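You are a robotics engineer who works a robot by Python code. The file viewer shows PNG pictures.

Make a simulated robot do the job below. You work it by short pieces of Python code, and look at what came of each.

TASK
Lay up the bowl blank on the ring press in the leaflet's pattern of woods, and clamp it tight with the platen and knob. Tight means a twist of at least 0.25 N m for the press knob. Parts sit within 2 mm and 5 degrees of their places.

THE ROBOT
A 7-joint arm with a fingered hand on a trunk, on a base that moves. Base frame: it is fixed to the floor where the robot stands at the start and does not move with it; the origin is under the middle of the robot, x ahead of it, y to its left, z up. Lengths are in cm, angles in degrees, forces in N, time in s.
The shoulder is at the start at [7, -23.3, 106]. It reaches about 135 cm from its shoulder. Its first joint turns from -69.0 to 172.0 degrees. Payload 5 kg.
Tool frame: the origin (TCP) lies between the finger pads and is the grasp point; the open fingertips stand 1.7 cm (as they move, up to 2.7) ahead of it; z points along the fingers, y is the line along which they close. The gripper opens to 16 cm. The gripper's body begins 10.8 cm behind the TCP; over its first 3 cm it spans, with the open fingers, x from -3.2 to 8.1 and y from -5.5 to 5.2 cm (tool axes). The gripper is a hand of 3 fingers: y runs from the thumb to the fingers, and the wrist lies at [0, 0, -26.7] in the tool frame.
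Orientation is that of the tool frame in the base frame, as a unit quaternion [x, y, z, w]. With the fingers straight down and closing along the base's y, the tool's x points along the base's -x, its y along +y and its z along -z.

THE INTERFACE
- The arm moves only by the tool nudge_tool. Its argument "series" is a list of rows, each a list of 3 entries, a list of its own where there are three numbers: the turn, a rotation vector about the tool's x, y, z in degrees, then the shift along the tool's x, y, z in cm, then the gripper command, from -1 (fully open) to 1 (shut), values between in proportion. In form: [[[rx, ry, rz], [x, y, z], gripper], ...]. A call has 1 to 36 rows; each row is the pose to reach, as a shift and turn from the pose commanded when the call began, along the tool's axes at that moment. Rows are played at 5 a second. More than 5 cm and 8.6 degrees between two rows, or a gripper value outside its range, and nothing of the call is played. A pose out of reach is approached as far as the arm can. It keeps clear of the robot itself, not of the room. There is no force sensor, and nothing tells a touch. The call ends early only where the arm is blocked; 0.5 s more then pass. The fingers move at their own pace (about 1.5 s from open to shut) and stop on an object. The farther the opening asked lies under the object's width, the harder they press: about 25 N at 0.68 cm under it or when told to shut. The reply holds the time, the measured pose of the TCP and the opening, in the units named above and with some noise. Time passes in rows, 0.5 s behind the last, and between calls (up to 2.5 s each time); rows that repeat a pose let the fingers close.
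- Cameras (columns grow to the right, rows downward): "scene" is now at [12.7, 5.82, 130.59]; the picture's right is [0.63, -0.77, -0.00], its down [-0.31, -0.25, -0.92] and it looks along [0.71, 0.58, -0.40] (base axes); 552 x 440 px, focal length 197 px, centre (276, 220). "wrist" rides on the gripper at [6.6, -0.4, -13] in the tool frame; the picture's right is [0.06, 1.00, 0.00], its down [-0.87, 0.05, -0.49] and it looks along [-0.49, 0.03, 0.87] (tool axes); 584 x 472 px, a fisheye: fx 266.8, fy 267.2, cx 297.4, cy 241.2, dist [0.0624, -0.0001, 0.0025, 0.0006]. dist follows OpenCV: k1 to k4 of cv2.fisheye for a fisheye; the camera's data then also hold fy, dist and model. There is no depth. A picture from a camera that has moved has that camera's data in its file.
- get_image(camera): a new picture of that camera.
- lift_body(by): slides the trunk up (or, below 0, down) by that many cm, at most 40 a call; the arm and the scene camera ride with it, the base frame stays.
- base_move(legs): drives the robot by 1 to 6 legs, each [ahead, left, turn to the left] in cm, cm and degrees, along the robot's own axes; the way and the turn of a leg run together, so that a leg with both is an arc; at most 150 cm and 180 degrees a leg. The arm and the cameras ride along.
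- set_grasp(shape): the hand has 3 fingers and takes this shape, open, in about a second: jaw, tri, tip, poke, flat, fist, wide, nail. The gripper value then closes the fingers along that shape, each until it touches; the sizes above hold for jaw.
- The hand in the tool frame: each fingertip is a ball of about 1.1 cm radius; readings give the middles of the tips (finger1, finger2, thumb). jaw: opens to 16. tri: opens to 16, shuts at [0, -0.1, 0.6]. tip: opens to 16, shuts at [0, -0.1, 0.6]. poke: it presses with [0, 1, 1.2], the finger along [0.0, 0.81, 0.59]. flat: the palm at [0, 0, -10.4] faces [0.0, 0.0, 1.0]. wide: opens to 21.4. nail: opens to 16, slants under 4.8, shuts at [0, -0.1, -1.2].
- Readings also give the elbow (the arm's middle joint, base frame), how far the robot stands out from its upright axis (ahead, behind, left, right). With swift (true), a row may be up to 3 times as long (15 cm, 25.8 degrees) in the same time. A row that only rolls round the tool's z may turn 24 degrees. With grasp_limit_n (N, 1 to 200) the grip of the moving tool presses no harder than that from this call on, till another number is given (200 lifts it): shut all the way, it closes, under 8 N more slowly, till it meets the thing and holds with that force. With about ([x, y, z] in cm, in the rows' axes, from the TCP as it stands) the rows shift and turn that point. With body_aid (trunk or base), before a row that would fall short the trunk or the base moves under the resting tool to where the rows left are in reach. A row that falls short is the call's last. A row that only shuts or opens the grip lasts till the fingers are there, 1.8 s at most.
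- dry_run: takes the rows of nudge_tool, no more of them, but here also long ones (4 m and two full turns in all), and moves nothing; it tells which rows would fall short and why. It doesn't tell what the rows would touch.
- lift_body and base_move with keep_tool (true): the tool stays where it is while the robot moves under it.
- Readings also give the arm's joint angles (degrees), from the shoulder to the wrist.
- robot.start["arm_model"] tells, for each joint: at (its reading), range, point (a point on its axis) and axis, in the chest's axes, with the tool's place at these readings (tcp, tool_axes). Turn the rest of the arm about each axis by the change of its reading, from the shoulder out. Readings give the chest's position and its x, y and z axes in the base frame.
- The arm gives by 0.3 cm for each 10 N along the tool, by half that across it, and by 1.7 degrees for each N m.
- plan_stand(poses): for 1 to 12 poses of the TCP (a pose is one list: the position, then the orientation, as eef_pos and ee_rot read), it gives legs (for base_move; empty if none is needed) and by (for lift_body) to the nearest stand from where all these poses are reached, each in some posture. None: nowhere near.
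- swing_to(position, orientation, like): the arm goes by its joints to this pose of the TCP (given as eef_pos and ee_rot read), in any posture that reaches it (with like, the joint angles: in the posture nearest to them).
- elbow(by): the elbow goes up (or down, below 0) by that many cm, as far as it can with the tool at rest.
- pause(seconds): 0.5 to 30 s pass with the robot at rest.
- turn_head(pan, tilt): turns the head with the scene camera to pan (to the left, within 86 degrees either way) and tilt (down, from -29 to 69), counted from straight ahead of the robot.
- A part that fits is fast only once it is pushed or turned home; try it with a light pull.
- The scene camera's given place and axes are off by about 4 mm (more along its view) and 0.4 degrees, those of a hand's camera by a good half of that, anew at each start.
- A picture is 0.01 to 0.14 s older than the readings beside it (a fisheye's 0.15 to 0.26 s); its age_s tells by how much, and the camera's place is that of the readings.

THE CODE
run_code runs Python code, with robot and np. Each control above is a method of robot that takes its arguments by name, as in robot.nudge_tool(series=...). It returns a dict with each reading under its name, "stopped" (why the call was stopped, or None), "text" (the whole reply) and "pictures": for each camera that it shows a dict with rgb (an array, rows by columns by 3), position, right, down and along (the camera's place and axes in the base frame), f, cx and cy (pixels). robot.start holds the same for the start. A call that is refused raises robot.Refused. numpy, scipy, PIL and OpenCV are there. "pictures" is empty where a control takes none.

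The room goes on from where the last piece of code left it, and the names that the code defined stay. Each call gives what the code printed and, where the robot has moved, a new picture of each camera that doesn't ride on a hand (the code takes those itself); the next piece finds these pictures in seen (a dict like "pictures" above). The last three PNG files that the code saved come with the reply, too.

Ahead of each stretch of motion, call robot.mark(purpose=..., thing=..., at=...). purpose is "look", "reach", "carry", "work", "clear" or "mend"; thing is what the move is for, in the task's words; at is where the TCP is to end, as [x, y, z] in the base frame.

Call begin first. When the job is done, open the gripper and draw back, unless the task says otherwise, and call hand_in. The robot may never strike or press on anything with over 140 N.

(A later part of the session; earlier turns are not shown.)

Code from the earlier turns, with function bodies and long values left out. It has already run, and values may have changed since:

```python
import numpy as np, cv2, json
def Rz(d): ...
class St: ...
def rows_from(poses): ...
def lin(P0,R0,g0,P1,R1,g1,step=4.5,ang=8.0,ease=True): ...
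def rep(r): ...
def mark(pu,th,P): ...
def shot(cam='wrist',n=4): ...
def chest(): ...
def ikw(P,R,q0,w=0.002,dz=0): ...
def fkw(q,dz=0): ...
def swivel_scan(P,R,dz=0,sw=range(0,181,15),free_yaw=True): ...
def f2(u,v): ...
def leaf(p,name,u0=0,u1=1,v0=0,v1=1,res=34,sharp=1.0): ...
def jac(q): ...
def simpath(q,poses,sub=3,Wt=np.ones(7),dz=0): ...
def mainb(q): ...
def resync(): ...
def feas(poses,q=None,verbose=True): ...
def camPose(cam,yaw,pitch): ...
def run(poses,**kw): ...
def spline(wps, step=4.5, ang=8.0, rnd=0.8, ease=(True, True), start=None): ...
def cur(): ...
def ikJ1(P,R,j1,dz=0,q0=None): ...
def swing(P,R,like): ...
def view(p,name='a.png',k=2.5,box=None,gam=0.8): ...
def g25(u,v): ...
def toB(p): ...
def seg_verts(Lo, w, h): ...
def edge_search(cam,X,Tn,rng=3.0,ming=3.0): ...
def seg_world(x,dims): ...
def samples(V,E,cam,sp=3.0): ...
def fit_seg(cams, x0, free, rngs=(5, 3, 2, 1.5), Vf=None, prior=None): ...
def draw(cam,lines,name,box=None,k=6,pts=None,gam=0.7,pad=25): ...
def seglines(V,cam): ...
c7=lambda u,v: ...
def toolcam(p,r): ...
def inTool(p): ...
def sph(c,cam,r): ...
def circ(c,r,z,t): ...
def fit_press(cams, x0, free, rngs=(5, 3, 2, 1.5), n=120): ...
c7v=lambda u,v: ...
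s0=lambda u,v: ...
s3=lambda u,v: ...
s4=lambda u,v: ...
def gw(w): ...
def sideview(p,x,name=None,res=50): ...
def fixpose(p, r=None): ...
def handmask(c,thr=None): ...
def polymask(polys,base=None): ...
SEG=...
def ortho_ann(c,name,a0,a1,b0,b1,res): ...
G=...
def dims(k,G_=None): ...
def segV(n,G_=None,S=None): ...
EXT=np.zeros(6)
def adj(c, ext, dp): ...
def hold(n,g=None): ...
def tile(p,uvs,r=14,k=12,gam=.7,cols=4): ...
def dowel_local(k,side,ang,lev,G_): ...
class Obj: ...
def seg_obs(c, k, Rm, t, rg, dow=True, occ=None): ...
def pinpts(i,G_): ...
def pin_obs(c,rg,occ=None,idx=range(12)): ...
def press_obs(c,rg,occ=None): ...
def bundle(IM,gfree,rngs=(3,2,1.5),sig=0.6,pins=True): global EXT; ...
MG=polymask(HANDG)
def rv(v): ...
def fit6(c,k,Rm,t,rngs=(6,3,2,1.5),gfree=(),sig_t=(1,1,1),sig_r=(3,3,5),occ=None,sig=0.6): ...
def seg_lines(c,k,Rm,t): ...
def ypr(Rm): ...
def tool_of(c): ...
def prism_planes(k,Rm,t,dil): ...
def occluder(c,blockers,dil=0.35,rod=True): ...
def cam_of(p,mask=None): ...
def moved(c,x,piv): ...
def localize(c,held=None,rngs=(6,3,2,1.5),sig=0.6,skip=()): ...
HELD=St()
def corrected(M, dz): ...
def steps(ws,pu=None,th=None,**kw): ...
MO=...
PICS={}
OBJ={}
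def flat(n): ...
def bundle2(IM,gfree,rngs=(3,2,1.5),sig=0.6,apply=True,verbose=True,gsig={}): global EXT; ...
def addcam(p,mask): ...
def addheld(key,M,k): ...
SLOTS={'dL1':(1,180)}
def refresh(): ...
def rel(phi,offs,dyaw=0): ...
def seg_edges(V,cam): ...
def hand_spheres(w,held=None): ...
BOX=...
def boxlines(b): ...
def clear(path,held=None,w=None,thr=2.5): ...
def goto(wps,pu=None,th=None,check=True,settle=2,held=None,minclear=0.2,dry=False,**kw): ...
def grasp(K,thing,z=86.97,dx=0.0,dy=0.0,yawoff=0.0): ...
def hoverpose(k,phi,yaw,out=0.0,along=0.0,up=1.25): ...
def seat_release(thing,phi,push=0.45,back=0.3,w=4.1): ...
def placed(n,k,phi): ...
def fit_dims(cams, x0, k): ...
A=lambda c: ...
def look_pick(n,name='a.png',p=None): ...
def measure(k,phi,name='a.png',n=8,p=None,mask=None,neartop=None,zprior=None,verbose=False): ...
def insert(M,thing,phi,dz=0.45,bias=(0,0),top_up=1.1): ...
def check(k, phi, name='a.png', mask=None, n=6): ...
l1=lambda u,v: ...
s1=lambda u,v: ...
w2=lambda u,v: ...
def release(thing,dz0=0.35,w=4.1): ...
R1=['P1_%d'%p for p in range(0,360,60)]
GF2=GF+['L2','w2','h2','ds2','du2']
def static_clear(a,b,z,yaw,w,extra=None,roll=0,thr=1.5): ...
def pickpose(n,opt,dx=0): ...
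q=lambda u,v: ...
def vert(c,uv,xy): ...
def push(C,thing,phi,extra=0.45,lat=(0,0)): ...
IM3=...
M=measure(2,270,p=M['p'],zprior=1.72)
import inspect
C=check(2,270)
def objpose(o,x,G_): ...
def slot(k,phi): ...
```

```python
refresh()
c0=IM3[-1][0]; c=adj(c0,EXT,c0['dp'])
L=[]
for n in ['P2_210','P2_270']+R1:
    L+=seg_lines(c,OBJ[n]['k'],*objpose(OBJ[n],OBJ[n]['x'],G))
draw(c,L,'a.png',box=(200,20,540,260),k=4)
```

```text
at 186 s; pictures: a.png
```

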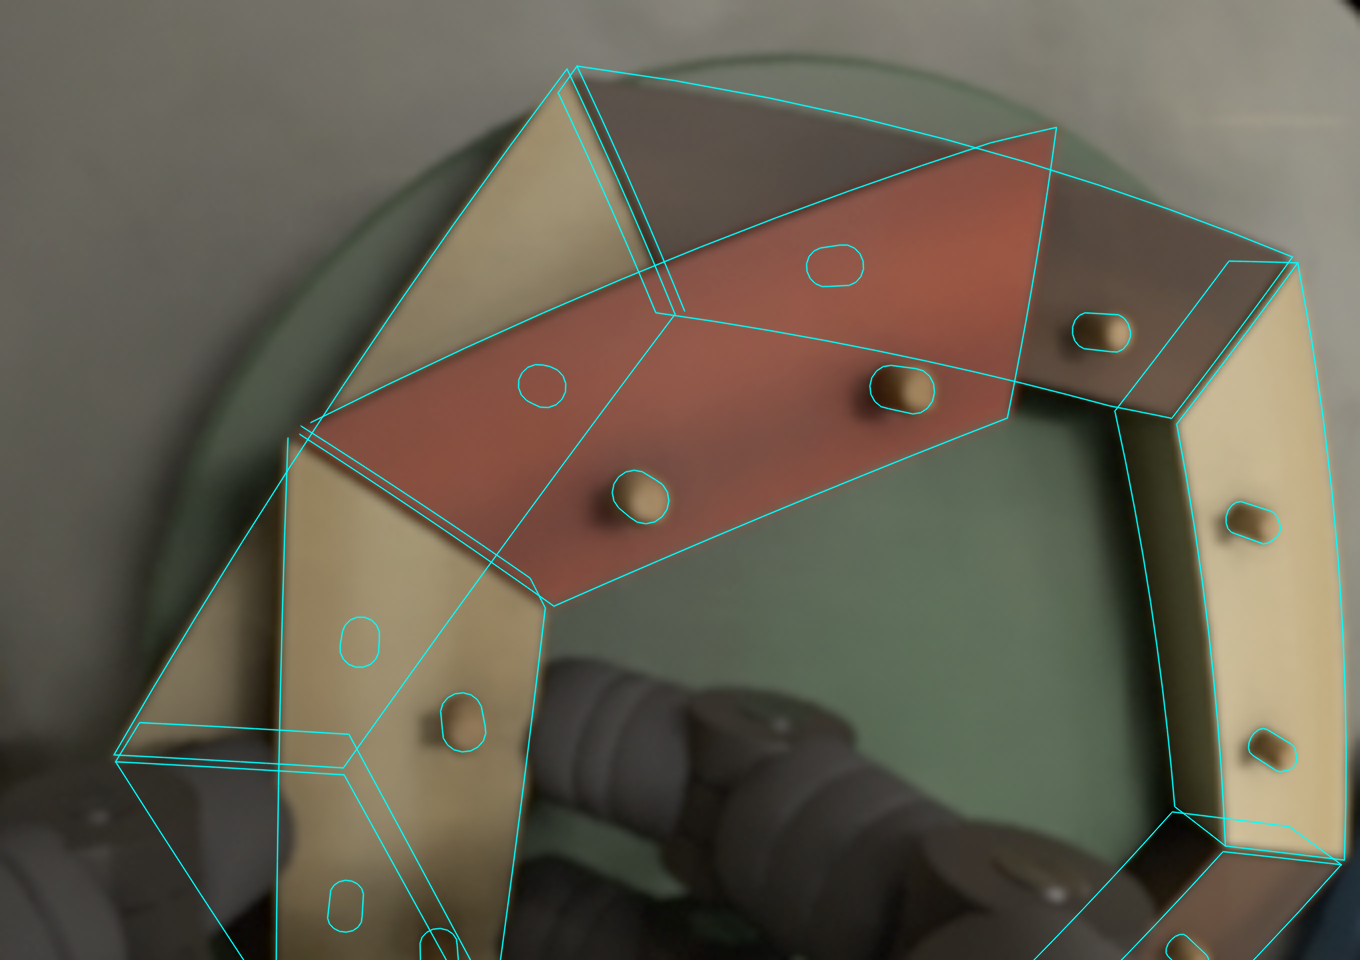

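```python
print(BOX); print({k:np.round(v,2) for k,v in SEG.items()}); print(SLOTS)
print(pickpose('dM2','F'), OBJ['dM2'], objpose(OBJ['dM2'],OBJ['dM2']['x'],G)[1], ypr(objpose(OBJ['dM2'],OBJ['dM2']['x'],G)[0]))
```

```text
{'backwall': (122.9, 140, -100, -20, 0, 200), 'sidewall': (0, 140, -100, -85.3, 0, 200), 'shelf': (111.3, 124, -29, 15.7, 104, 106.5), 'leaflet': (113, 124, -28, 14.5, 106, 136), 'brackets': (116, 124, -24, 10, 99, 104), 'shelf2': (111.5, 124, 53, 110, 103.5, 106.5), 'leaflet2': (113, 124, 55, 110, 106, 136), 'blue': (108.5, 113.2, -46.5, -40, 85, 97), 'bluetip': (110, 111.6, -50, -46, 94.5, 96), 'bluebase': (102.7, 115.5, -46, -34.3, 85, 87), 'red': (100, 104.3, 25.6, 31.45, 85, 94.2), 'redfoot': (93.3, 96, 25, 31.5, 85, 86.5), 'block': (96.4, 109, 43.9, 55, 85, 87.9), 'rest': (106, 108, 44.6, 54.3, 85, 93), 'lathe': (95, 113, 59, 130, 85, 92), 'banjo': (79.5, 86, 23.5, 37, 85, 86.7), 'banjopost': (82.5, 86, 23.5, 27.5, 85, 90), 'box': (50, 70, -72, -48, 85, 93), 'redknob': (98.5, 101.3, 27, 29.7, 85, 97), 'cone': (98.5, 99.6, 45.9, 47, 85, 91), 'backwallL': (122.2, 140, -20, 150, 0, 200), 'conebase': (97.9, 100.2, 45.3, 47.6, 85, 89.2), 'plate': (88.3, 91.6, 28, 37.3, 85, 86.3), 'red2': (96, 100, 25.1, 31.15, 85, 94.2)}
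{'dL1': array([  85.09,  -45.89, -128.72,    1.  ]), 'dL2': array([ 97.21, -39.78, -15.97,   1.  ]), 'dL3': array([104.56,   3.36, -12.3 ,   1.  ]), 'cL1': array([  80.64,    4.4 , -156.3 ,    1.  ]), 'cL2': array([ 88.34, -72.84,  -9.08,   1.  ]), 'rS1': array([ 86.98, -35.04, 109.96,   3.  ]), 'cS1': array([ 81.04, -22.81,  -4.26,   3.  ]), 'cS2': array([  85.38,  -58.2 , -116.29,    3.  ]), 'rS2': array([106.69, -23.58,  -4.57,   3.  ]), 'cS3': array([ 108.6,  -81.2, -109. ,    3. ]), 'rS3': array([116.01,  28.61, -32.19,   3.  ]), 'dM1': array([  95.48,    0.34, -151.96,    2.  ]), 'dM2': array([  86.9,   43.1, -112.3,    2. ]), 'rM1': array([ 83.35,  56.8 , 163.2 ,   2.  ]), 'rM2': array([101.96,  38.88, 110.13,   2.  ]), 'cM1': array([  96.91,   17.58, -108.11,    2.  ]), 'cL4': array([115.  ,  41.16, 158.9 ,   1.  ]), 'cM3': array([ 80.36, -71.48,  -4.43,   2.  ])}
{'dL1': (1, 180), 'cL1': (1, 240), 'dL2': (1, 300), 'cL2': (1, 0), 'dL3': (1, 60), 'cL4': (1, 120), 'rM1': (2, 210), 'cM3': (2, 270)}
(np.float64(86.9), np.float64(43.1), 86.95, -22.299999999999997) {'k': 2, 'R': array([[-0.38,  0.93,  0.  ],
       [-0.93, -0.38,  0.  ],
       [ 0.  ,  0.  ,  1.  ]]), 't': array([86.9, 43.1,  0. ]), 'flat': True, 'sig': array([2.  , 2.  , 0.01, 0.02, 0.02, 5.  ]), 'x': array([-0.25,  0.33, -0.  ,  0.  , -0.  ,  0.3 ])} [87.3  43.2  85.18] [   0.   -0. -112.]
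at 186 s; pictures: none, as the robot has not moved
```

```python
SEG['dM2'][:3]=[87.3,43.2,-112.0]
a,b,z,yw=pickpose('dM2','F'); print(static_clear(a,b,z,yw,4.6))
release('cream medium segment',dz0=0.6,w=4.1)
c=cur(); g=gw(4.1); g2=gw(4.6)
wps=[(c[0],c[1],95.6,0,0,g),(99,-70.5,96.8,0,0,g),(89,-55,97,-3,0,g2),(86,-20,97,-10,0,g2),(86,25,97,-20,0,g2),(a,b-2,94.5,yw,0,g2),(a,b,90.5,yw,0,g2)]
goto(wps,dry=True,settle=3)
```

```text
{}
t 187.2 B [106.49 -70.7   91.74] err [0.02 0.   0.15] rot [ 0.29  0.13 -0.12] w 3.97 q [82.1, 90.3, -108.4, 60.4, -66.6, 12.5, -1.6] elb [ 66.93 -59.45 144.17] chz 145.54
clearance {'rod': (-0.08, 1)} rows 34
n 34 maxerr 0.00 min margins [ 75.  35.  30.  13.   4. 102.  42.] end [  91.   12. -117.   93.  -64.    0.  128.]
Traceback (most recent call last):
  File "code111", line 6, in <module>
    goto(wps,dry=True,settle=3)
    ~~~~^^^^^^^^^^^^^^^^^^^^^^^
  File "code64", line 22, in goto
    if m<minclear: raise RuntimeError('clearance')
                   ^^^^^^^^^^^^^^^^^^^^^^^^^^^^^^^
RuntimeError: clearance
at 187 s; pictures: scene
```

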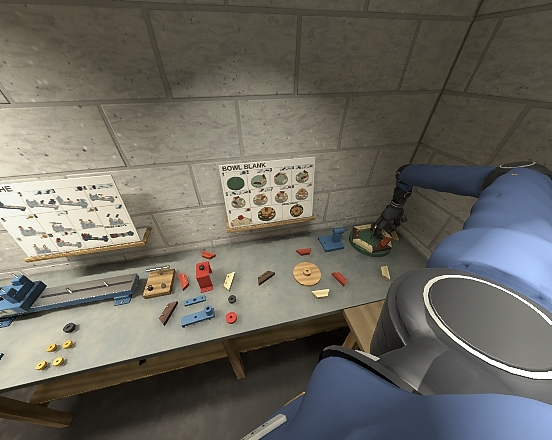

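```python
c=cur()
wps=[(c[0],c[1]-0.1,94.2,0,0,g),(c[0],c[1]-1.2,96.6,0,0,g),(99,-71.5,97,0,0,g),(89,-55,97,-3,0,g2),(86,-20,97,-10,0,g2),(86,25,97,-20,0,g2),(a,b-2,94.5,yw,0,g2),(a,b,90.5,yw,0,g2)]
goto(wps,'reach','dark medium segment',settle=3,rnd=0.6,minclear=0.15)
K=look_pick('dM2')
```

```text
clearance {'rod': (0.26, 0)} rows 34
n 34 maxerr 0.00 min margins [ 75.  35.  30.  13.   4. 102.  42.] end [  91.   12. -117.   93.  -64.    0.  128.]
t 195.0 B [87.26 43.31 90.42] err [-0.04  0.11 -0.08] rot [ 0.02  0.26 -0.36] w 4.41 q [88.2, 14.1, -111.2, 94.1, -68.5, -3.5, 127.4] elb [ 94.92   4.62 142.56] chz 145.65
dM2 at [87.16 43.28 84.92] [  -0.     -0.01 -111.98] rms 0.28 n 140 tcp-cmd [-0.13  0.04 -0.23] in tool [0.02 0.03 5.36]
at 195 s; pictures: scene, a.png
```

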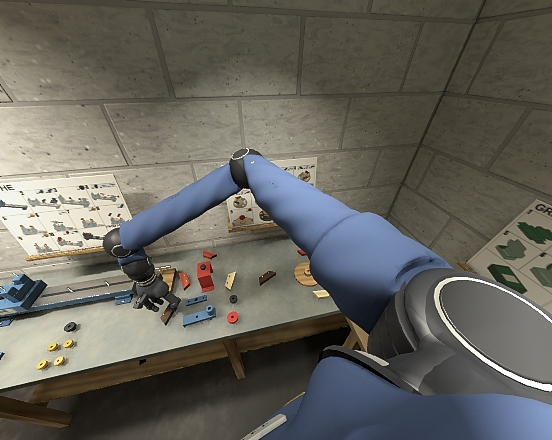

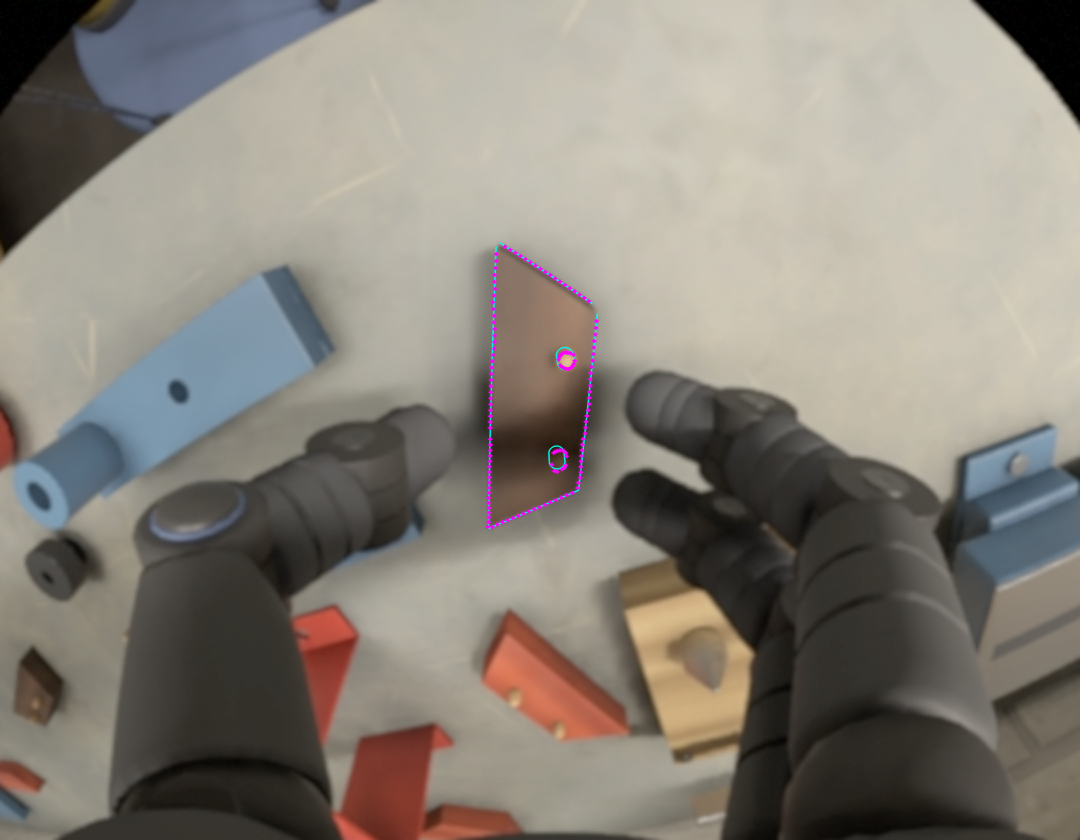

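```python
K_dM2=K
grasp(K,'dark medium segment',z=86.95); HELD.t[1:]=[0,1.72]
h=hoverpose(2,330,60,out=0.4,along=0.3,up=1.3); print(h)
c=cur()
wps=[(c[0],c[1],92,c[3],0,1),(86,32,96.5,c[3]+5,0,1),(86,-20,97,15,0,1),(90,-60,97,40,0,1),(101,-73,97,55,0,1),(h[0]+0.5,h[1]-0.5,96.3,60,0,1),h]
goto(wps,dry=True,held=2,settle=3,rnd=0.6)
```

```text
clearance {'banjo': (1.71, 4), 'plate': (2.42, 4)} rows 5
t 197.5 B [87.26 43.18 87.  ] err [-0.02 -0.06  0.05] rot [ 0.02  0.26 -0.02] w 2.7 q [86.5, 13.4, -113.0, 92.2, -66.3, -4.5, 125.8] elb [ 94.4    4.98 140.86] chz 145.55
width 2.7 [[1.5, 2.52, 0.7], [-1.53, 2.46, 0.55], [-0.01, -2.28, 0.42]]
[np.float64(113.18412074072054), np.float64(-67.06245949270674), np.float64(93.03587657848601), np.float64(59.81812714317947), 0, 1.0]
clearance {'rod': (0.37, 31)} rows 36
n 36 maxerr 0.00 min margins [ 61.  37.  17.  12.   5. 101.  44.] end [  78.   82. -102.   51.  -70.   14.  -63.]
at 198 s; pictures: scene
```

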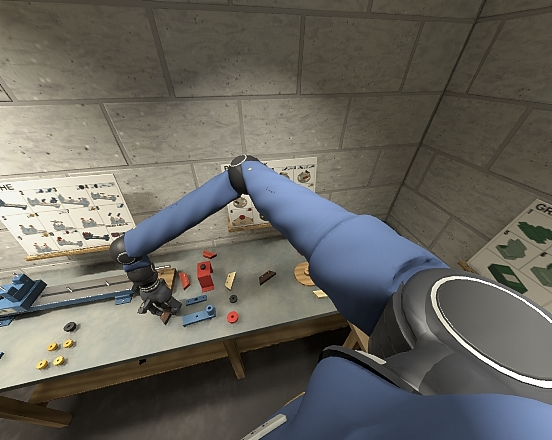

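```python
goto(wps,'carry','dark medium segment',held=2,settle=3,rnd=0.6)
M=measure(2,330,zprior=1.72)
```

```text
clearance {'rod': (0.37, 31)} rows 36
n 36 maxerr 0.00 min margins [ 61.  37.  17.  12.   5. 101.  44.] end [  78.   82. -102.   51.  -70.   14.  -63.]
t 205.5 B [113.15 -67.05  93.13] err [-0.04  0.02  0.09] rot [-0.15  0.21  0.05] w 2.6 q [93.7, 83.0, -120.9, 54.3, -67.3, 15.5, -59.9] elb [ 73.39 -55.46 144.39] chz 145.65
   neartop False [0.34 0.14 1.21] [-0.84  0.3 ] rms 0.413 n 105
   neartop True [-0.12  0.07  1.75] [-0.16 -0.53] rms 0.253 n 117
held [-0.12  0.07  1.75] True | cam [-0.02  0.02 -0.12  0.08  0.14  0.18] rms 0.34 n 515 | tcp-cmd [ 0.02 -0.1  -0.21] tcp over seat 2.89
  off slot (out,along,up) [0.28 0.32 1.14] tilt/yaw [-0.17 -0.37  0.24]
at 206 s; pictures: scene, a.png
```

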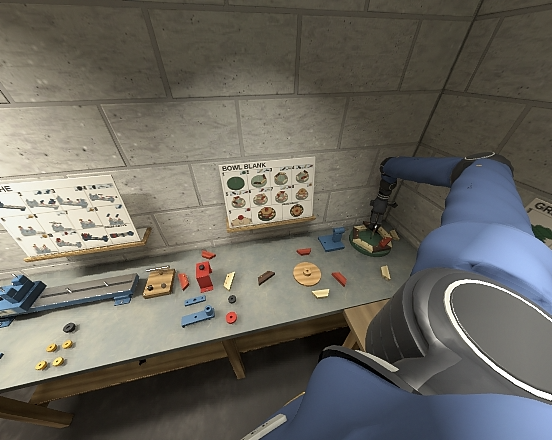

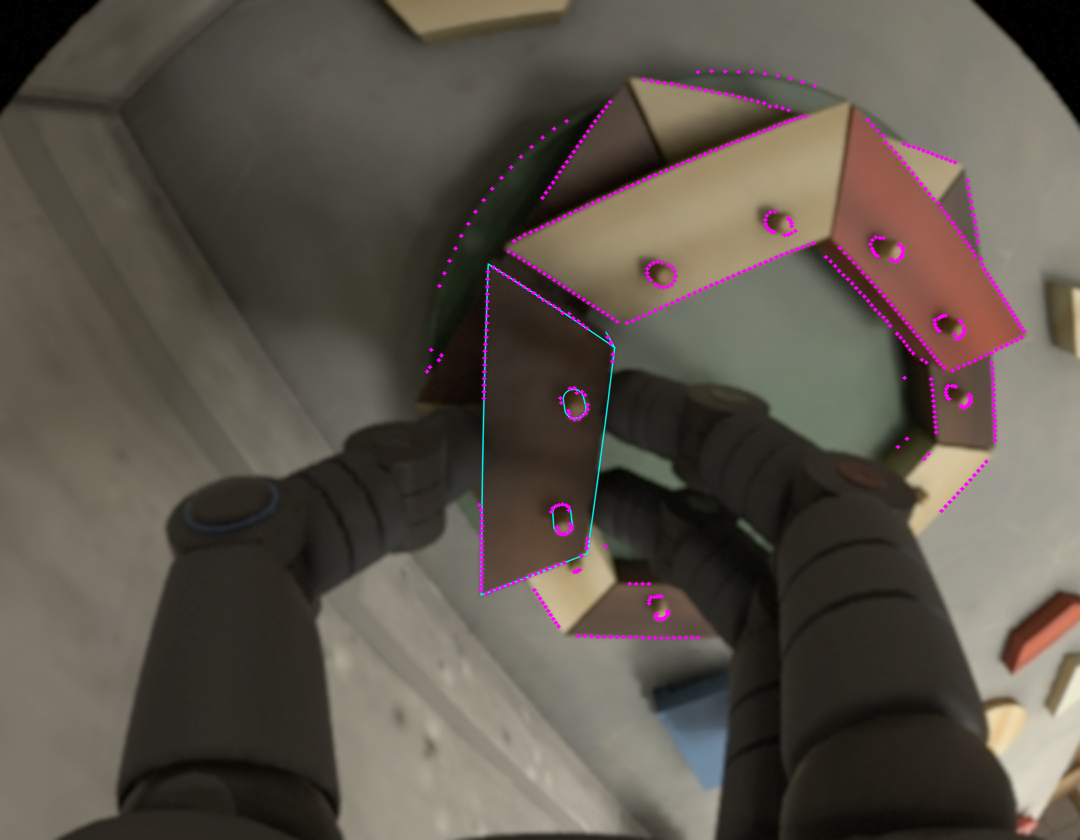

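```python
OBJ['P2_270']['sig']=np.array([.03,.03,.02,.2,.2,.2])
def ba_check(M,k,phi,key,vis,gf=None,keep=True):
    cc=addcam(M['p'],MG); cc['neartop']=False
    IM3.append((cc,['press']+vis))
    bundle2(IM3,gf or GF2+['ap2','gap'],verbose=False); refresh()
    print('dp',cc['dp'])
    c=adj(cc,EXT,cc['dp']); Pt,Rt=tool_of(c); c['neartop']=M['nt']
    Rm,t,i1=fit6(c,k,Rt@HELD.R,Pt+Rt@HELD.t,sig_t=(.5,.5,.12),sig_r=(1.0,0.7,3)); Rs,ts=slot(k,phi)
    print('BA off slot',Rs.T@(t-ts),ypr(Rs.T@Rm),'held',Rt.T@(t-Pt),'rms %.2f'%i1['rms'])
    for n in vis: print(n,OBJ[n]['x'])
    return Rs.T@(t-ts)
o=ba_check(M,2,330,'h330',['P2_210','P2_270']+R1)
```

```text
rms 0.261 {'zt': '85.19±0.19', 'h1': '1.68±0.01', 'h3': '1.66±0.01', 'w1': '3.02±0.01', 'w3': '3.21±0.01', 'L1': '11.43±0.03', 'L3': '8.38±0.02', 'pa': '106.60±0.03', 'pb': '-63.56±0.03', 'pz': '87.85±0.19', 'pR': '11.50±0.02', 'pr': '9.04±0.02', 'pth': '14.86±0.12', 'ph': '0.89±0.02', 'ds1': '2.12±0.01', 'du1': '-0.60±0.00', 'dh': '0.84±0.01', 'dr': '0.27±0.00', 'ap1': '8.52±0.02', 'seat': '0.28±0.02', 'L2': '10.08±0.02', 'w2': '3.21±0.01', 'h2': '1.69±0.01', 'ds2': '1.74±0.01', 'du2': '-0.70±0.00', 'ap2': '7.18±0.03', 'gap': '0.20±0.03'}
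ext [-0.11 -0.04  0.    0.03  0.01 -0.14] [0.03 0.03 0.19 0.04 0.06 0.1 ]
dp [ 0.02 -0.04 -0.09  0.11  0.1   0.13]
BA off slot [0.29 0.28 1.11] [-0.08 -0.77  0.16] held [-0.11  0.06  1.74] rms 0.23
P2_210 [-0.02  0.02 -0.    0.09  0.15 -0.2 ]
P2_270 [ 0.02 -0.01  0.    0.02  0.56  0.46]
P1_0 [-0.04 -0.01  0.01 -0.06 -0.19 -0.02]
P1_60 [ 0.02  0.01  0.   -0.03  0.23 -0.03]
P1_120 [ 0.04 -0.02  0.01 -0.07 -0.18 -0.02]
P1_180 [ 0.   -0.04 -0.02 -0.06  0.08 -0.04]
P1_240 [ 0.   -0.01 -0.    0.14 -0.09 -0.14]
P1_300 [-0.02 -0.01 -0.    0.03  0.06  0.03]
at 206 s; pictures: none, as the robot has not moved
```

```python
insert(M,'dark medium segment',330,bias=(0.0,0.02),top_up=1.14,dz=0.5)
C=check(2,330)
```

```text
t 207.4 B [112.68 -67.07  92.41] err [-0.11  0.11  0.02] rot [-0.15  0.21  0.3 ] w 2.6 q [93.0, 83.2, -120.8, 54.8, -66.6, 15.5, -59.6] elb [ 73.24 -55.64 144.45] chz 145.65
cam [ 0.13 -0.02  0.03 -0.3   0.27  0.21] rms 0.34 | tcp-cmd [ 0.02 -0.05  0.03] | rigid [-0.04  0.04  0.66] | refit [-0.03  0.03  0.68] [-0.55 -0.7   0.26] rms 0.24
at 207 s; pictures: scene, a.png
```

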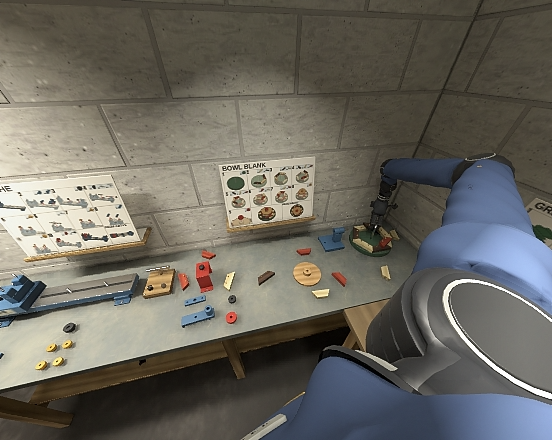

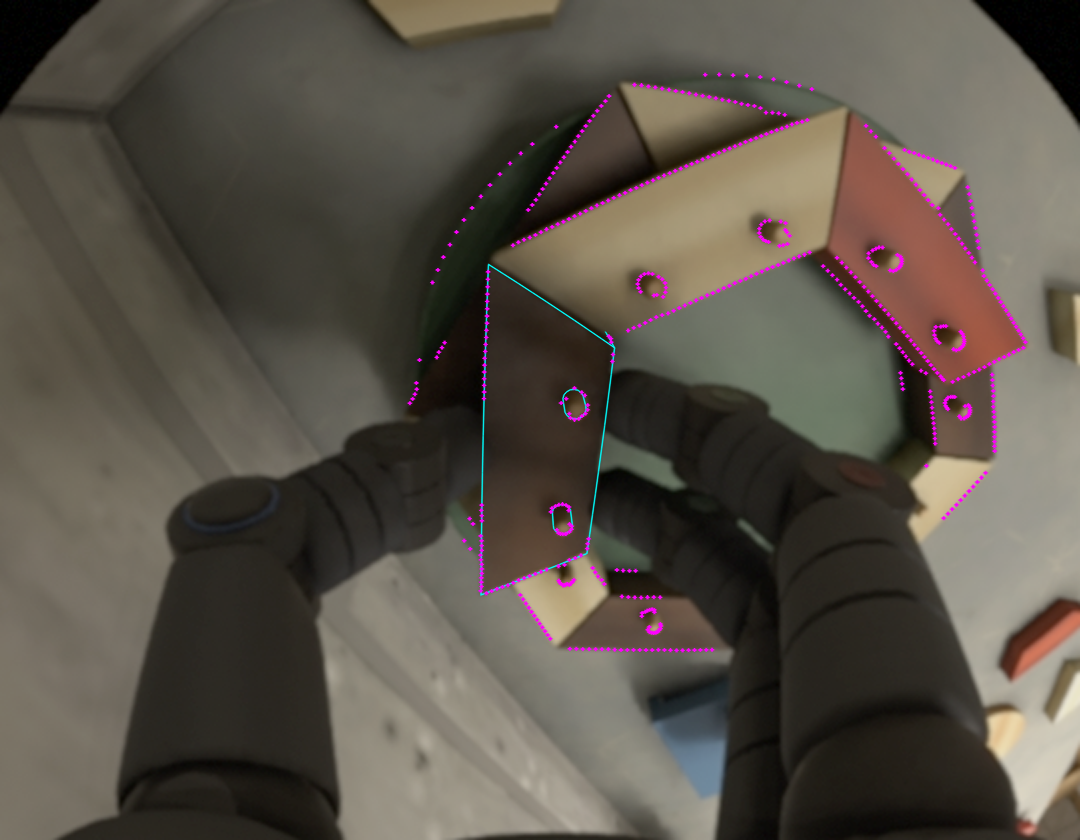

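```python
push(C,'dark medium segment',330,extra=0.3,lat=(0.03,-0.02))
C=check(2,330)
```

```text
t 208.7 B [112.72 -67.14  91.71] err [-0.08  0.07  0.28] rot [-0.04  0.23  0.3 ] w 2.61 q [91.5, 82.6, -121.0, 53.9, -65.4, 16.7, -59.3] elb [ 73.55 -55.33 143.98] chz 145.55
cam [ 0.02 -0.03 -0.02 -0.21  0.1   0.15] rms 0.34 | tcp-cmd [ 0.09 -0.08  0.22] | rigid [ 0.06  0.04 -0.11] | refit [ 0.09  0.03 -0.07] [-0.43 -0.69  0.2 ] rms 0.22
at 209 s; pictures: scene, a.png
```

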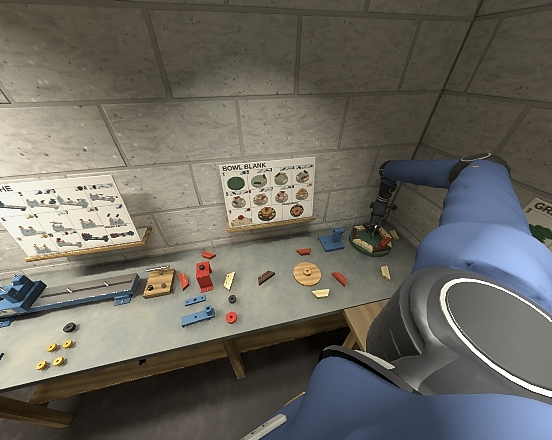

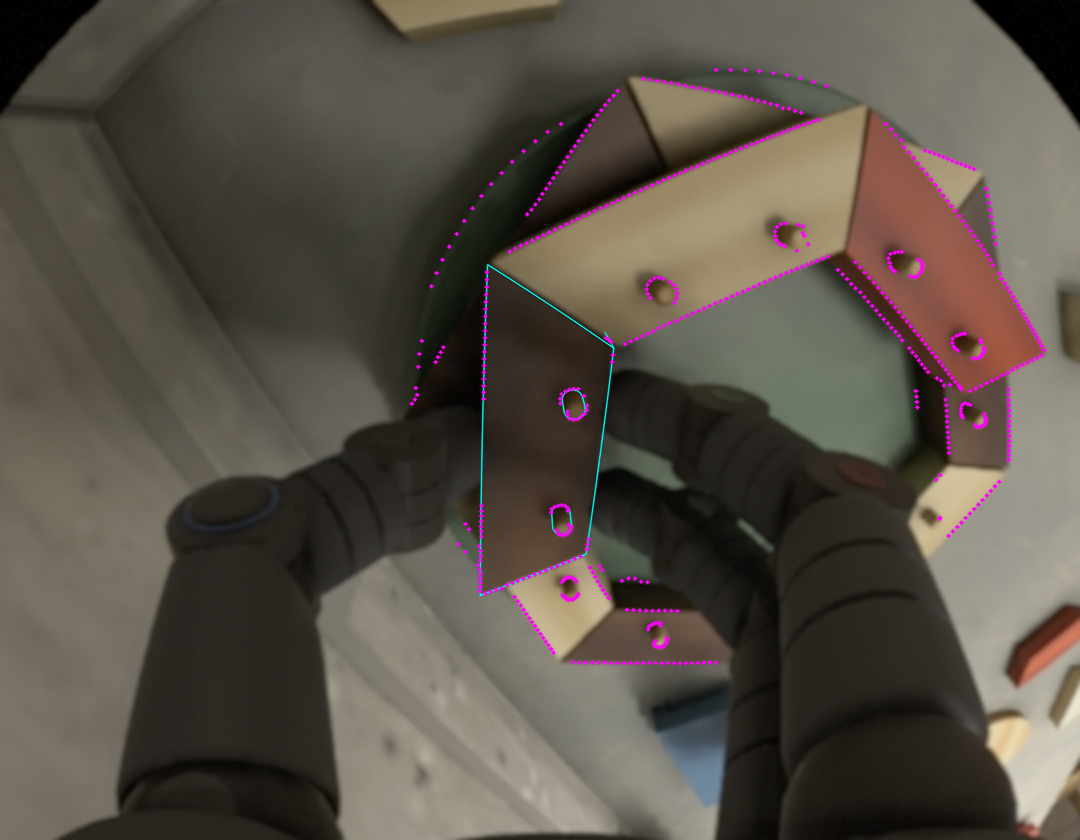

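```python
placed('dM2',2,330)
IM3.append((addcam(C['p'],MG),['press','P2_210','P2_270','P2_330']+R1))
IM3.append((addcam(PICS['dM2'][-1],MO),['dM2','rM2']))
bundle2(IM3,GF2+['ap2','gap'],verbose=False); refresh()
for n in ['P2_210','P2_270','P2_330']: print(n,OBJ[n]['x'])
for n in ['rM2','cM1','dM1','rS3','rS2','rS1','cS1','cS2']:
    R_,t_=objpose(OBJ[n],OBJ[n]['x'],G); print(n,t_,ypr(R_)[2])
c=adj(IM3[-1][0],EXT,IM3[-1][0]['dp'])
def boxlines(b):
    a0,a1,b0,b1,z0,z1=b; z0=85.1
    L=[]
    for z in (z0,z1):
        P=np.array([[a0,b0,z],[a1,b0,z],[a1,b1,z],[a0,b1,z],[a0,b0,z]])
        for i in range(4): L.append(np.linspace(P[i],P[i+1],8))
    for a_,b_ in ((a0,b0),(a1,b0),(a1,b1),(a0,b1)): L.append(np.linspace([a_,b_,z0],[a_,b_,z1],8))
    return L
L=seg_lines(c,2,*objpose(OBJ['rM2'],OBJ['rM2']['x'],G))
for n in ['red','red2','block','cone','conebase','rest']: L+=boxlines(BOX[n])
draw(c,L,'a.png',box=(130,260,480,472),k=4)
```

```text
rms 0.262 {'zt': '85.18±0.19', 'h1': '1.69±0.01', 'h3': '1.66±0.01', 'w1': '3.02±0.01', 'w3': '3.21±0.01', 'L1': '11.43±0.02', 'L3': '8.37±0.02', 'pa': '106.61±0.03', 'pb': '-63.56±0.03', 'pz': '87.84±0.19', 'pR': '11.51±0.02', 'pr': '9.04±0.02', 'pth': '14.89±0.11', 'ph': '0.89±0.02', 'ds1': '2.12±0.01', 'du1': '-0.60±0.00', 'dh': '0.84±0.01', 'dr': '0.27±0.00', 'ap1': '8.52±0.02', 'seat': '0.28±0.01', 'L2': '10.07±0.02', 'w2': '3.21±0.01', 'h2': '1.69±0.01', 'ds2': '1.74±0.00', 'du2': '-0.70±0.00', 'ap2': '7.19±0.02', 'gap': '0.20±0.02'}
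ext [-0.12 -0.03  0.    0.03  0.02 -0.17] [0.03 0.03 0.19 0.04 0.06 0.09]
P2_210 [-0.02  0.02  0.02  0.11  0.13 -0.23]
P2_270 [-0.02 -0.02 -0.    0.05  0.84  0.55]
P2_330 [ 0.04 -0.02 -0.01 -0.11  0.01  0.09]
rM2 [101.97  38.86  85.18] 110.2207638509161
cM1 [96.9  17.61 85.18] -107.99048943693333
dM1 [95.52  0.36 85.18] -151.81992628707027
rS3 [116.06  28.62  85.18] -32.03196292044405
rS2 [106.63 -23.65  85.18] -3.7131110285264253
rS1 [ 86.93 -35.1   85.18] 109.92533539452589
cS1 [ 80.97 -22.89  85.18] -4.189972634644269
cS2 [ 85.36 -58.26  85.18] -116.26632471385024
at 209 s; pictures: a.png
```

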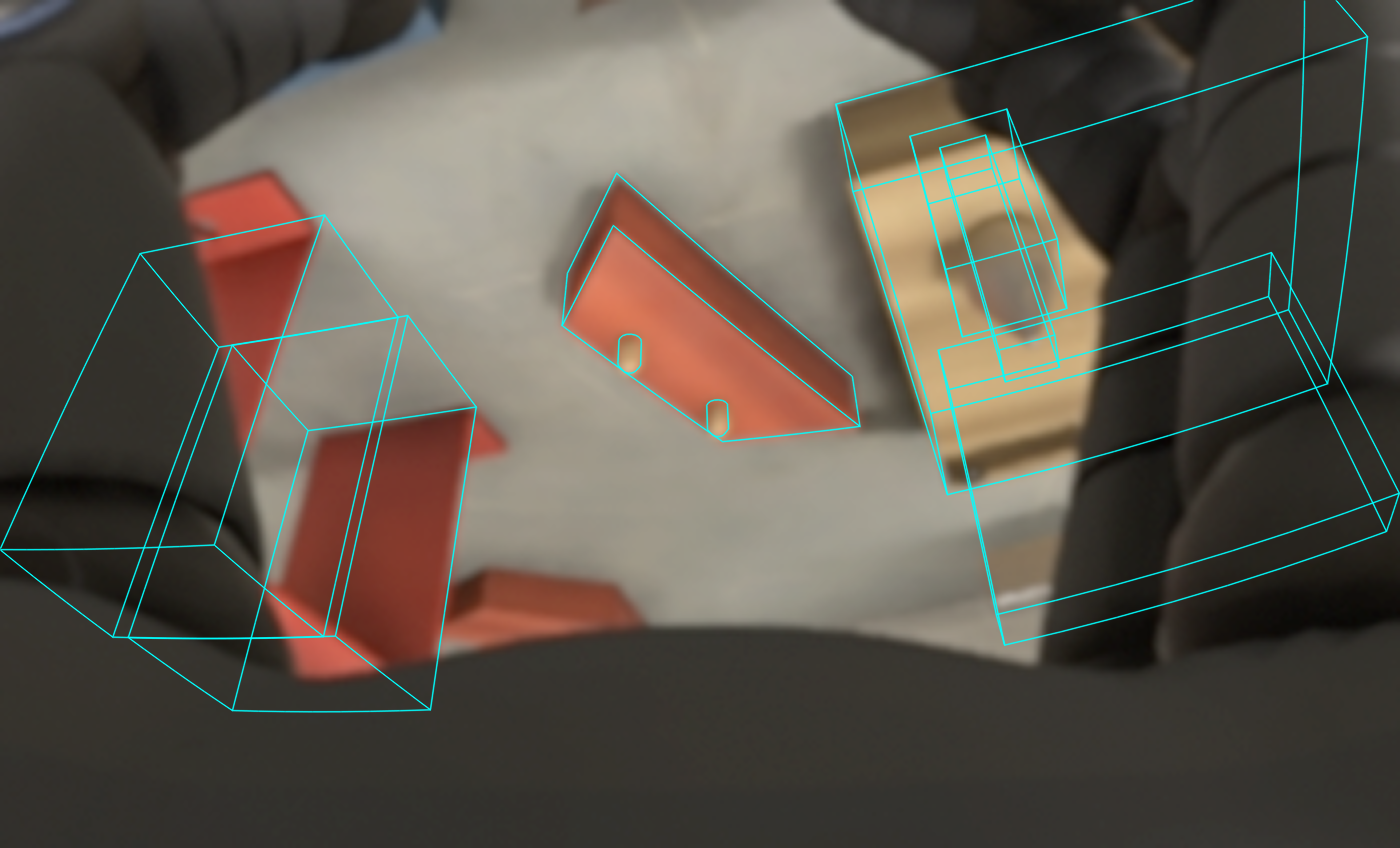

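```python
SEG['rM2'][:3]=[101.97,38.86,110.2]; SEG['cM1'][:3]=[96.9,17.6,-108.0]; SEG['dM1'][:3]=[95.52,0.36,-151.8]
for dx in (-1,-0.5,0,0.5,1):
    a,b,z,yw=pickpose('rM2','F',dx)
    for w in (2.7,3.9,4.2):
        print(dx,w,[min(static_clear(a,b,zz,yw,w,thr=9).values()) for zz in (86.95,88,89,90.5,92,94,96)],static_clear(a,b,z,yw,w,thr=1.0))
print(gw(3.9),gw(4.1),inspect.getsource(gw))
```

```text
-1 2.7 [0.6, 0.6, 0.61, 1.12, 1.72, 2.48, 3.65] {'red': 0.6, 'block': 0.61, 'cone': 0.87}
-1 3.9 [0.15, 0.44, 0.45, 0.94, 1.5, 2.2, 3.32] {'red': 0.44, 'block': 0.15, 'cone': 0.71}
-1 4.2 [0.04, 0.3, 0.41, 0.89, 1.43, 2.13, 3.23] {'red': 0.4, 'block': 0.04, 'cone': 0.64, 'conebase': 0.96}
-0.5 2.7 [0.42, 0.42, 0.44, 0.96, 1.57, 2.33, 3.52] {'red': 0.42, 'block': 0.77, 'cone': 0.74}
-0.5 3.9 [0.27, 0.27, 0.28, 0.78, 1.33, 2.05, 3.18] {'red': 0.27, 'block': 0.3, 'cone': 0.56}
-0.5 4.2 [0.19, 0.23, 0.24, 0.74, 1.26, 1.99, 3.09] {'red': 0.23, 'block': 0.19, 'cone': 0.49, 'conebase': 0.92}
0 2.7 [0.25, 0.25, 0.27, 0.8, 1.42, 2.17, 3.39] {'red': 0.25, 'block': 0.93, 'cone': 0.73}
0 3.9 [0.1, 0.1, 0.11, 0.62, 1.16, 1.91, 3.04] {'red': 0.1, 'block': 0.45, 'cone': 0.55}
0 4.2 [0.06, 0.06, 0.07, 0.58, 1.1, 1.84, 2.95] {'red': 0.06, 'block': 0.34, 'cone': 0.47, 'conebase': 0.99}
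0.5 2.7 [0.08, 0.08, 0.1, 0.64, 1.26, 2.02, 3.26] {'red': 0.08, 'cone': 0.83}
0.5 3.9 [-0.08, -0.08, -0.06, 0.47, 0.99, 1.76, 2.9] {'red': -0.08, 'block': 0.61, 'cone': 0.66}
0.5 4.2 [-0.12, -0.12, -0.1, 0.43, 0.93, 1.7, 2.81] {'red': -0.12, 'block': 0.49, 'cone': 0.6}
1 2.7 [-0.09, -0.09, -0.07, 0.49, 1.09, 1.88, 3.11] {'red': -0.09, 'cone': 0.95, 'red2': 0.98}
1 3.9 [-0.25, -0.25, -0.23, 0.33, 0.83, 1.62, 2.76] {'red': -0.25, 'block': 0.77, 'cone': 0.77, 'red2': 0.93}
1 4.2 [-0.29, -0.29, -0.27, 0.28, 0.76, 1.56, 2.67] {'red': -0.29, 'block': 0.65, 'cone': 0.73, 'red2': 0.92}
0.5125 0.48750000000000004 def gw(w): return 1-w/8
at 209 s; pictures: none, as the robot has not moved
```

```python
a,b,z,yw=pickpose('rM2','F',-0.2); a+=0.1*np.cos(np.radians(110)); b+=0.1*np.sin(np.radians(110))
release('dark medium segment',dz0=0.3,w=3.9)
c=cur(); g=gw(3.9); o=np.array([np.cos(np.radians(330)),np.sin(np.radians(330))])
wps=[(c[0]+.1*o[0],c[1]+.1*o[1],94.2,60,0,g),(c[0]+1.2*o[0],c[1]+1.2*o[1],96.8,60,0,g),(109,-73,97,60,0,g),(99,-72,97,66,0,g),(89,-56,97,85,0,g),(86,-20,97,130,0,g),(86,25,97,185,0,g),(93,38,97,198,0,g),(a,b,96.5,yw,0,g),(a,b,90.5,yw,0,g)]
goto(wps,dry=True,settle=3,rnd=0.6,minclear=0.15)
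```

```text
t 210.0 B [112.76 -67.24  91.8 ] err [-0.04 -0.03  0.07] rot [-0.15  0.21  0.3 ] w 3.83 q [91.8, 82.9, -120.8, 54.4, -65.7, 16.2, -59.3] elb [ 73.26 -55.59 143.96] chz 145.64
clearance {'red': (0.77, 34), 'block': (1.73, 37), 'redknob': (2.34, 34), 'conebase': (2.41, 34), 'red2': (2.32, 37), 'rod': (0.36, 0)} rows 38
n 38 maxerr 0.00 min margins [70. 37. 26. 13.  6. 99. 64.] end [  93.   16. -121.   81.  -61.    8. -108.]
at 210 s; pictures: scene
```

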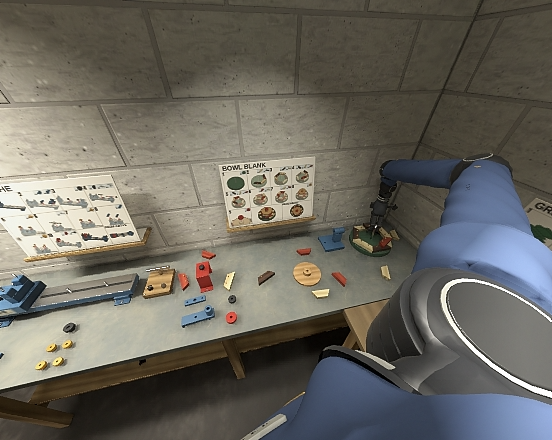

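```python
goto(wps,'reach','red medium segment',settle=3,rnd=0.6,minclear=0.15,step=4.85,ang=8.3)
K=look_pick('rM2')
```

```text
clearance {'red': (0.77, 32), 'block': (1.73, 35), 'redknob': (2.33, 32), 'conebase': (2.41, 32), 'red2': (2.31, 28), 'rod': (0.35, 0)} rows 36
n 36 maxerr 0.00 min margins [70. 37. 26. 13.  6. 99. 63.] end [  93.   16. -121.   81.  -61.    7. -109.]
t 218.3 B [102.03  39.    90.44] err [-0.09 -0.03 -0.06] rot [ 0.02  0.11 -0.12] w 3.83 q [91.9, 17.8, -117.2, 82.4, -63.8, 5.0, -109.3] elb [ 95.5    1.03 145.07] chz 145.27
rM2 at [101.89  38.81  84.99] [ -0.01  -0.   110.32] rms 0.22 n 129 tcp-cmd [-0.01 -0.11 -0.13] in tool [-0.24  0.04  5.38]
at 218 s; pictures: scene, a.png
```

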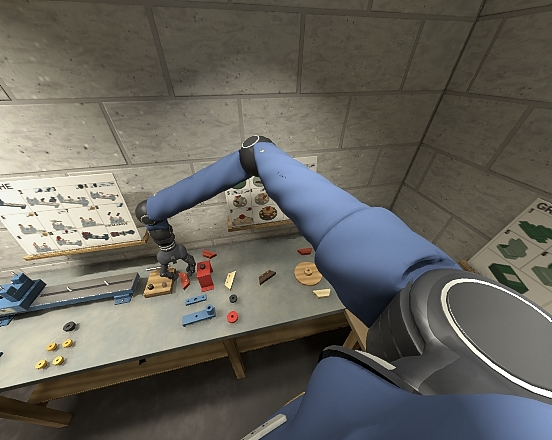

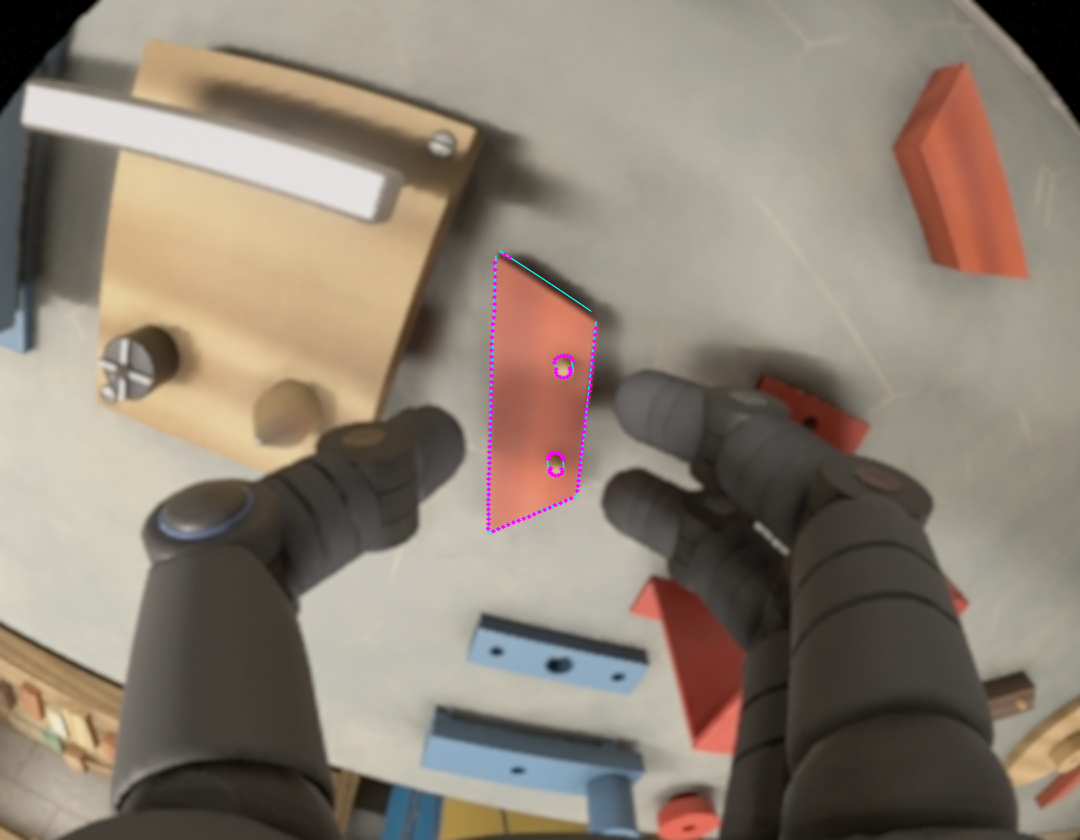

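```python
grasp(K,'red medium segment',z=86.97,dx=-0.2,dy=0.1); HELD.t[1:]=[0,1.72]
h=hoverpose(2,30,120,out=0.4,along=0.2,up=1.35); print(h)
c=cur(); o=np.array([np.cos(np.radians(30)),np.sin(np.radians(30))])
print(static_clear(*h[:4],2.7,thr=3))
wps=[(c[0],c[1],96.5,c[3],0,1),(93,38,97,198,0,1),(86,25,97,190,0,1),(86,-20,97,155,0,1),(92,-42,97.5,135,0,1),(102,-51.5,99,125,0,1),(110,-56,98,120,0,1),(h[0]+0.4*o[0],h[1]+0.4*o[1],96.3,120,0,1),h]
goto(wps,dry=True,held=2,settle=3,rnd=0.6)
```

```text
clearance {'red': (0.31, 1), 'block': (0.27, 3), 'redknob': (2.35, 0), 'cone': (0.38, 3), 'conebase': (0.92, 4), 'red2': (2.11, 4)} rows 5
t 220.6 B [102.03  39.07  86.86] err [-0.02 -0.01 -0.11] rot [ 0.02  0.11 -0.29] w 2.76 q [89.5, 17.0, -118.0, 80.3, -62.1, 3.8, -110.2] elb [ 95.43   1.53 142.95] chz 145.27
width 2.76 [[1.45, 2.57, 0.57], [-1.5, 2.49, 0.62], [-0.02, -2.44, 0.47]]
[np.float64(113.08959000911129), np.float64(-59.7466203646686), np.float64(93.14775513157113), np.float64(119.88647397370903), 0, 1.0]
{'rod': 0.63}
clearance {'bluetip': (2.44, 27), 'red': (0.47, 0), 'block': (0.99, 0), 'redknob': (2.48, 1), 'cone': (1.09, 0), 'conebase': (1.71, 0), 'red2': (2.15, 0), 'rod': (0.63, 33)} rows 34
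n 34 maxerr 0.00 min margins [ 60.  40.  18.  12.   4. 103.  59.] end [  91.   84. -115.   64.  -68.   10. -113.]
at 221 s; pictures: scene
```

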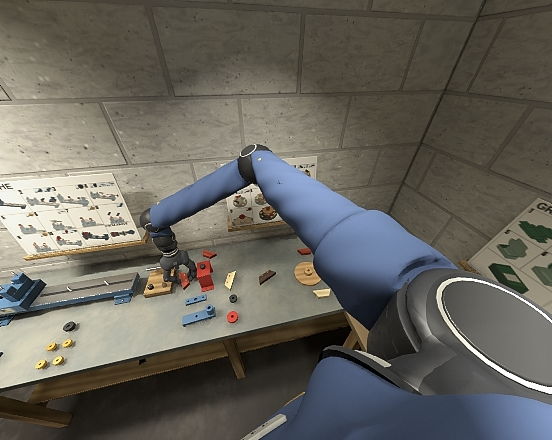

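```python
goto(wps,'carry','red medium segment',held=2,settle=3,rnd=0.6)
M=measure(2,30,zprior=1.65)
```

```text
clearance {'bluetip': (2.44, 27), 'red': (0.47, 0), 'block': (0.99, 0), 'redknob': (2.48, 1), 'cone': (1.09, 0), 'conebase': (1.71, 0), 'red2': (2.15, 0), 'rod': (0.63, 33)} rows 34
n 34 maxerr 0.00 min margins [ 60.  40.  18.  12.   4. 103.  59.] end [  91.   84. -115.   64.  -68.   10. -113.]
t 228.2 B [113.08 -59.76  93.2 ] err [-0.01 -0.01  0.05] rot [-0.25 -0.06  0.23] w 2.75 q [95.8, 84.4, -119.7, 65.1, -68.0, 9.9, -112.0] elb [ 72.   -56.29 144.72] chz 145.75
   neartop False [-0.51  0.02  2.05] [ 0.72 -0.81] rms 0.352 n 108
   neartop True [-0.21  0.06  1.69] [ 0.09 -0.29] rms 0.247 n 132
held [-0.21  0.06  1.69] True | cam [-0.1  -0.09 -0.12 -0.21  0.17  0.11] rms 0.35 n 480 | tcp-cmd [ 0.03 -0.18 -0.14] tcp over seat 3.01
  off slot (out,along,up) [0.2  0.11 1.32] tilt/yaw [-0.   -0.04  0.4 ]
at 228 s; pictures: scene, a.png
```

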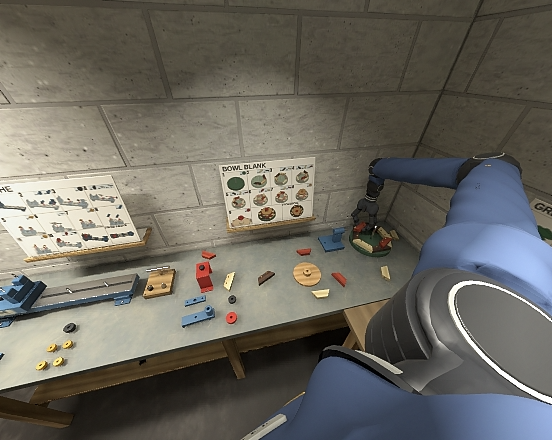

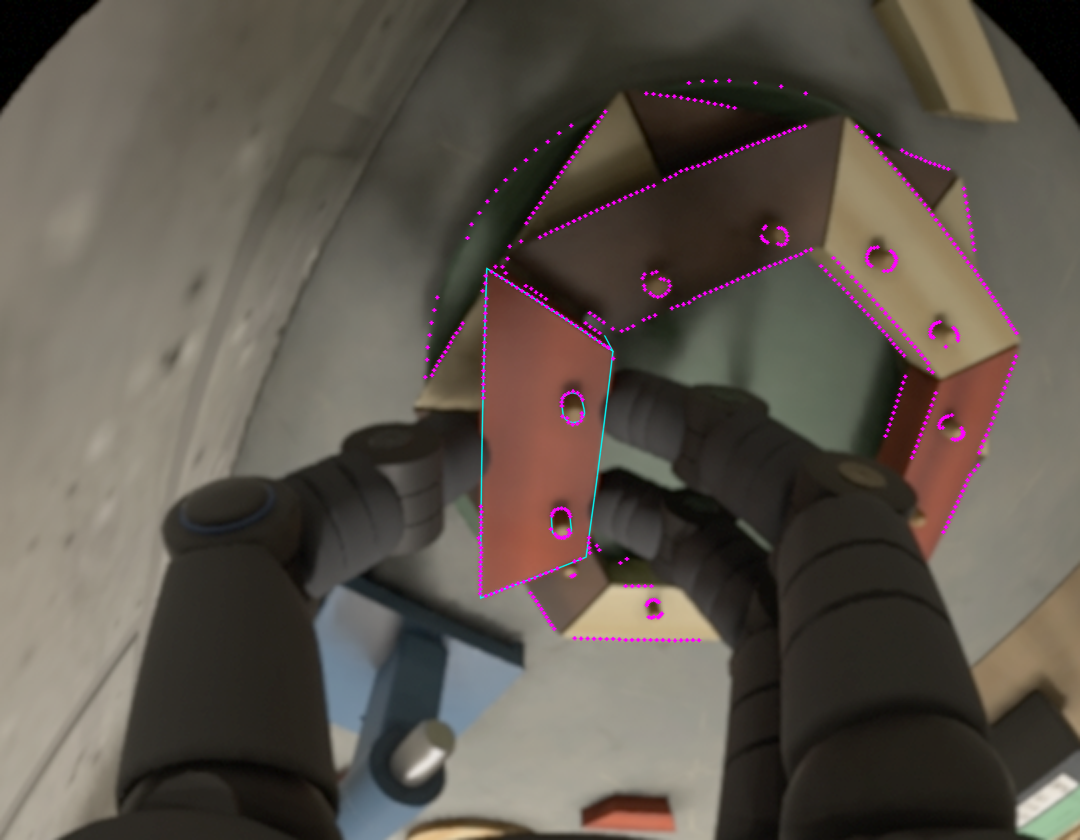

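```python
IM3.append((addcam(PICS['rM2'][-1],MO),['rM2','rS3']))
o=ba_check(M,2,30,'h30',['P2_210','P2_270','P2_330']+R1)
d=(M['o']-o)[:2]/2; print(d)
assert np.abs(d).max()<0.06
insert(M,'red medium segment',30,bias=(0.03+d[0],0.02+d[1]),top_up=1.2,dz=0.45)
C=check(2,30)
```

```text
rms 0.266 {'zt': '85.16±0.19', 'h1': '1.69±0.01', 'h3': '1.67±0.01', 'w1': '3.02±0.01', 'w3': '3.21±0.01', 'L1': '11.43±0.02', 'L3': '8.39±0.02', 'pa': '106.62±0.03', 'pb': '-63.54±0.03', 'pz': '87.83±0.19', 'pR': '11.51±0.02', 'pr': '9.04±0.02', 'pth': '14.87±0.10', 'ph': '0.89±0.02', 'ds1': '2.12±0.00', 'du1': '-0.60±0.00', 'dh': '0.84±0.01', 'dr': '0.27±0.00', 'ap1': '8.52±0.02', 'seat': '0.28±0.01', 'L2': '10.07±0.02', 'w2': '3.21±0.01', 'h2': '1.70±0.01', 'ds2': '1.74±0.00', 'du2': '-0.70±0.00', 'ap2': '7.18±0.02', 'gap': '0.19±0.02'}
ext [-0.1  -0.03 -0.    0.    0.02 -0.15] [0.03 0.03 0.19 0.04 0.05 0.09]
dp [-0.06 -0.09 -0.11  0.02  0.17  0.05]
BA off slot [0.18 0.08 1.37] [-0.09 -0.19  0.35] held [-0.18  0.07  1.67] rms 0.23
P2_210 [-0.02  0.02  0.    0.08  0.17 -0.21]
P2_270 [-0.   -0.01  0.01  0.1   0.77  0.47]
P2_330 [ 0.02 -0.04 -0.01 -0.06  0.19  0.03]
P1_0 [-0.04 -0.    0.01 -0.04 -0.29  0.04]
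P1_60 [ 0.02  0.01  0.01 -0.06  0.27  0.02]
P1_120 [ 0.04 -0.02  0.01 -0.13 -0.19 -0.  ]
P1_180 [-0.   -0.04 -0.02 -0.14  0.13 -0.01]
P1_240 [-0.   -0.01 -0.01  0.18 -0.11 -0.18]
P1_300 [-0.02 -0.01 -0.01  0.02  0.09  0.01]
[0.01 0.01]
t 230.1 B [113.01 -59.84  92.4 ] err [0.02 0.05 0.12] rot [-0.22  0.27  0.06] w 2.75 q [94.7, 84.1, -119.9, 64.8, -67.0, 10.4, -111.4] elb [ 72.02 -56.18 144.56] chz 145.75
cam [ 0.09  0.04 -0.05 -0.15  0.13  0.09] rms 0.35 | tcp-cmd [ 0.06 -0.07 -0.05] | rigid [0.11 0.11 0.55] | refit [0.09 0.07 0.59] [-0.09  0.12  0.05] rms 0.24
at 230 s; pictures: scene, a.png
```

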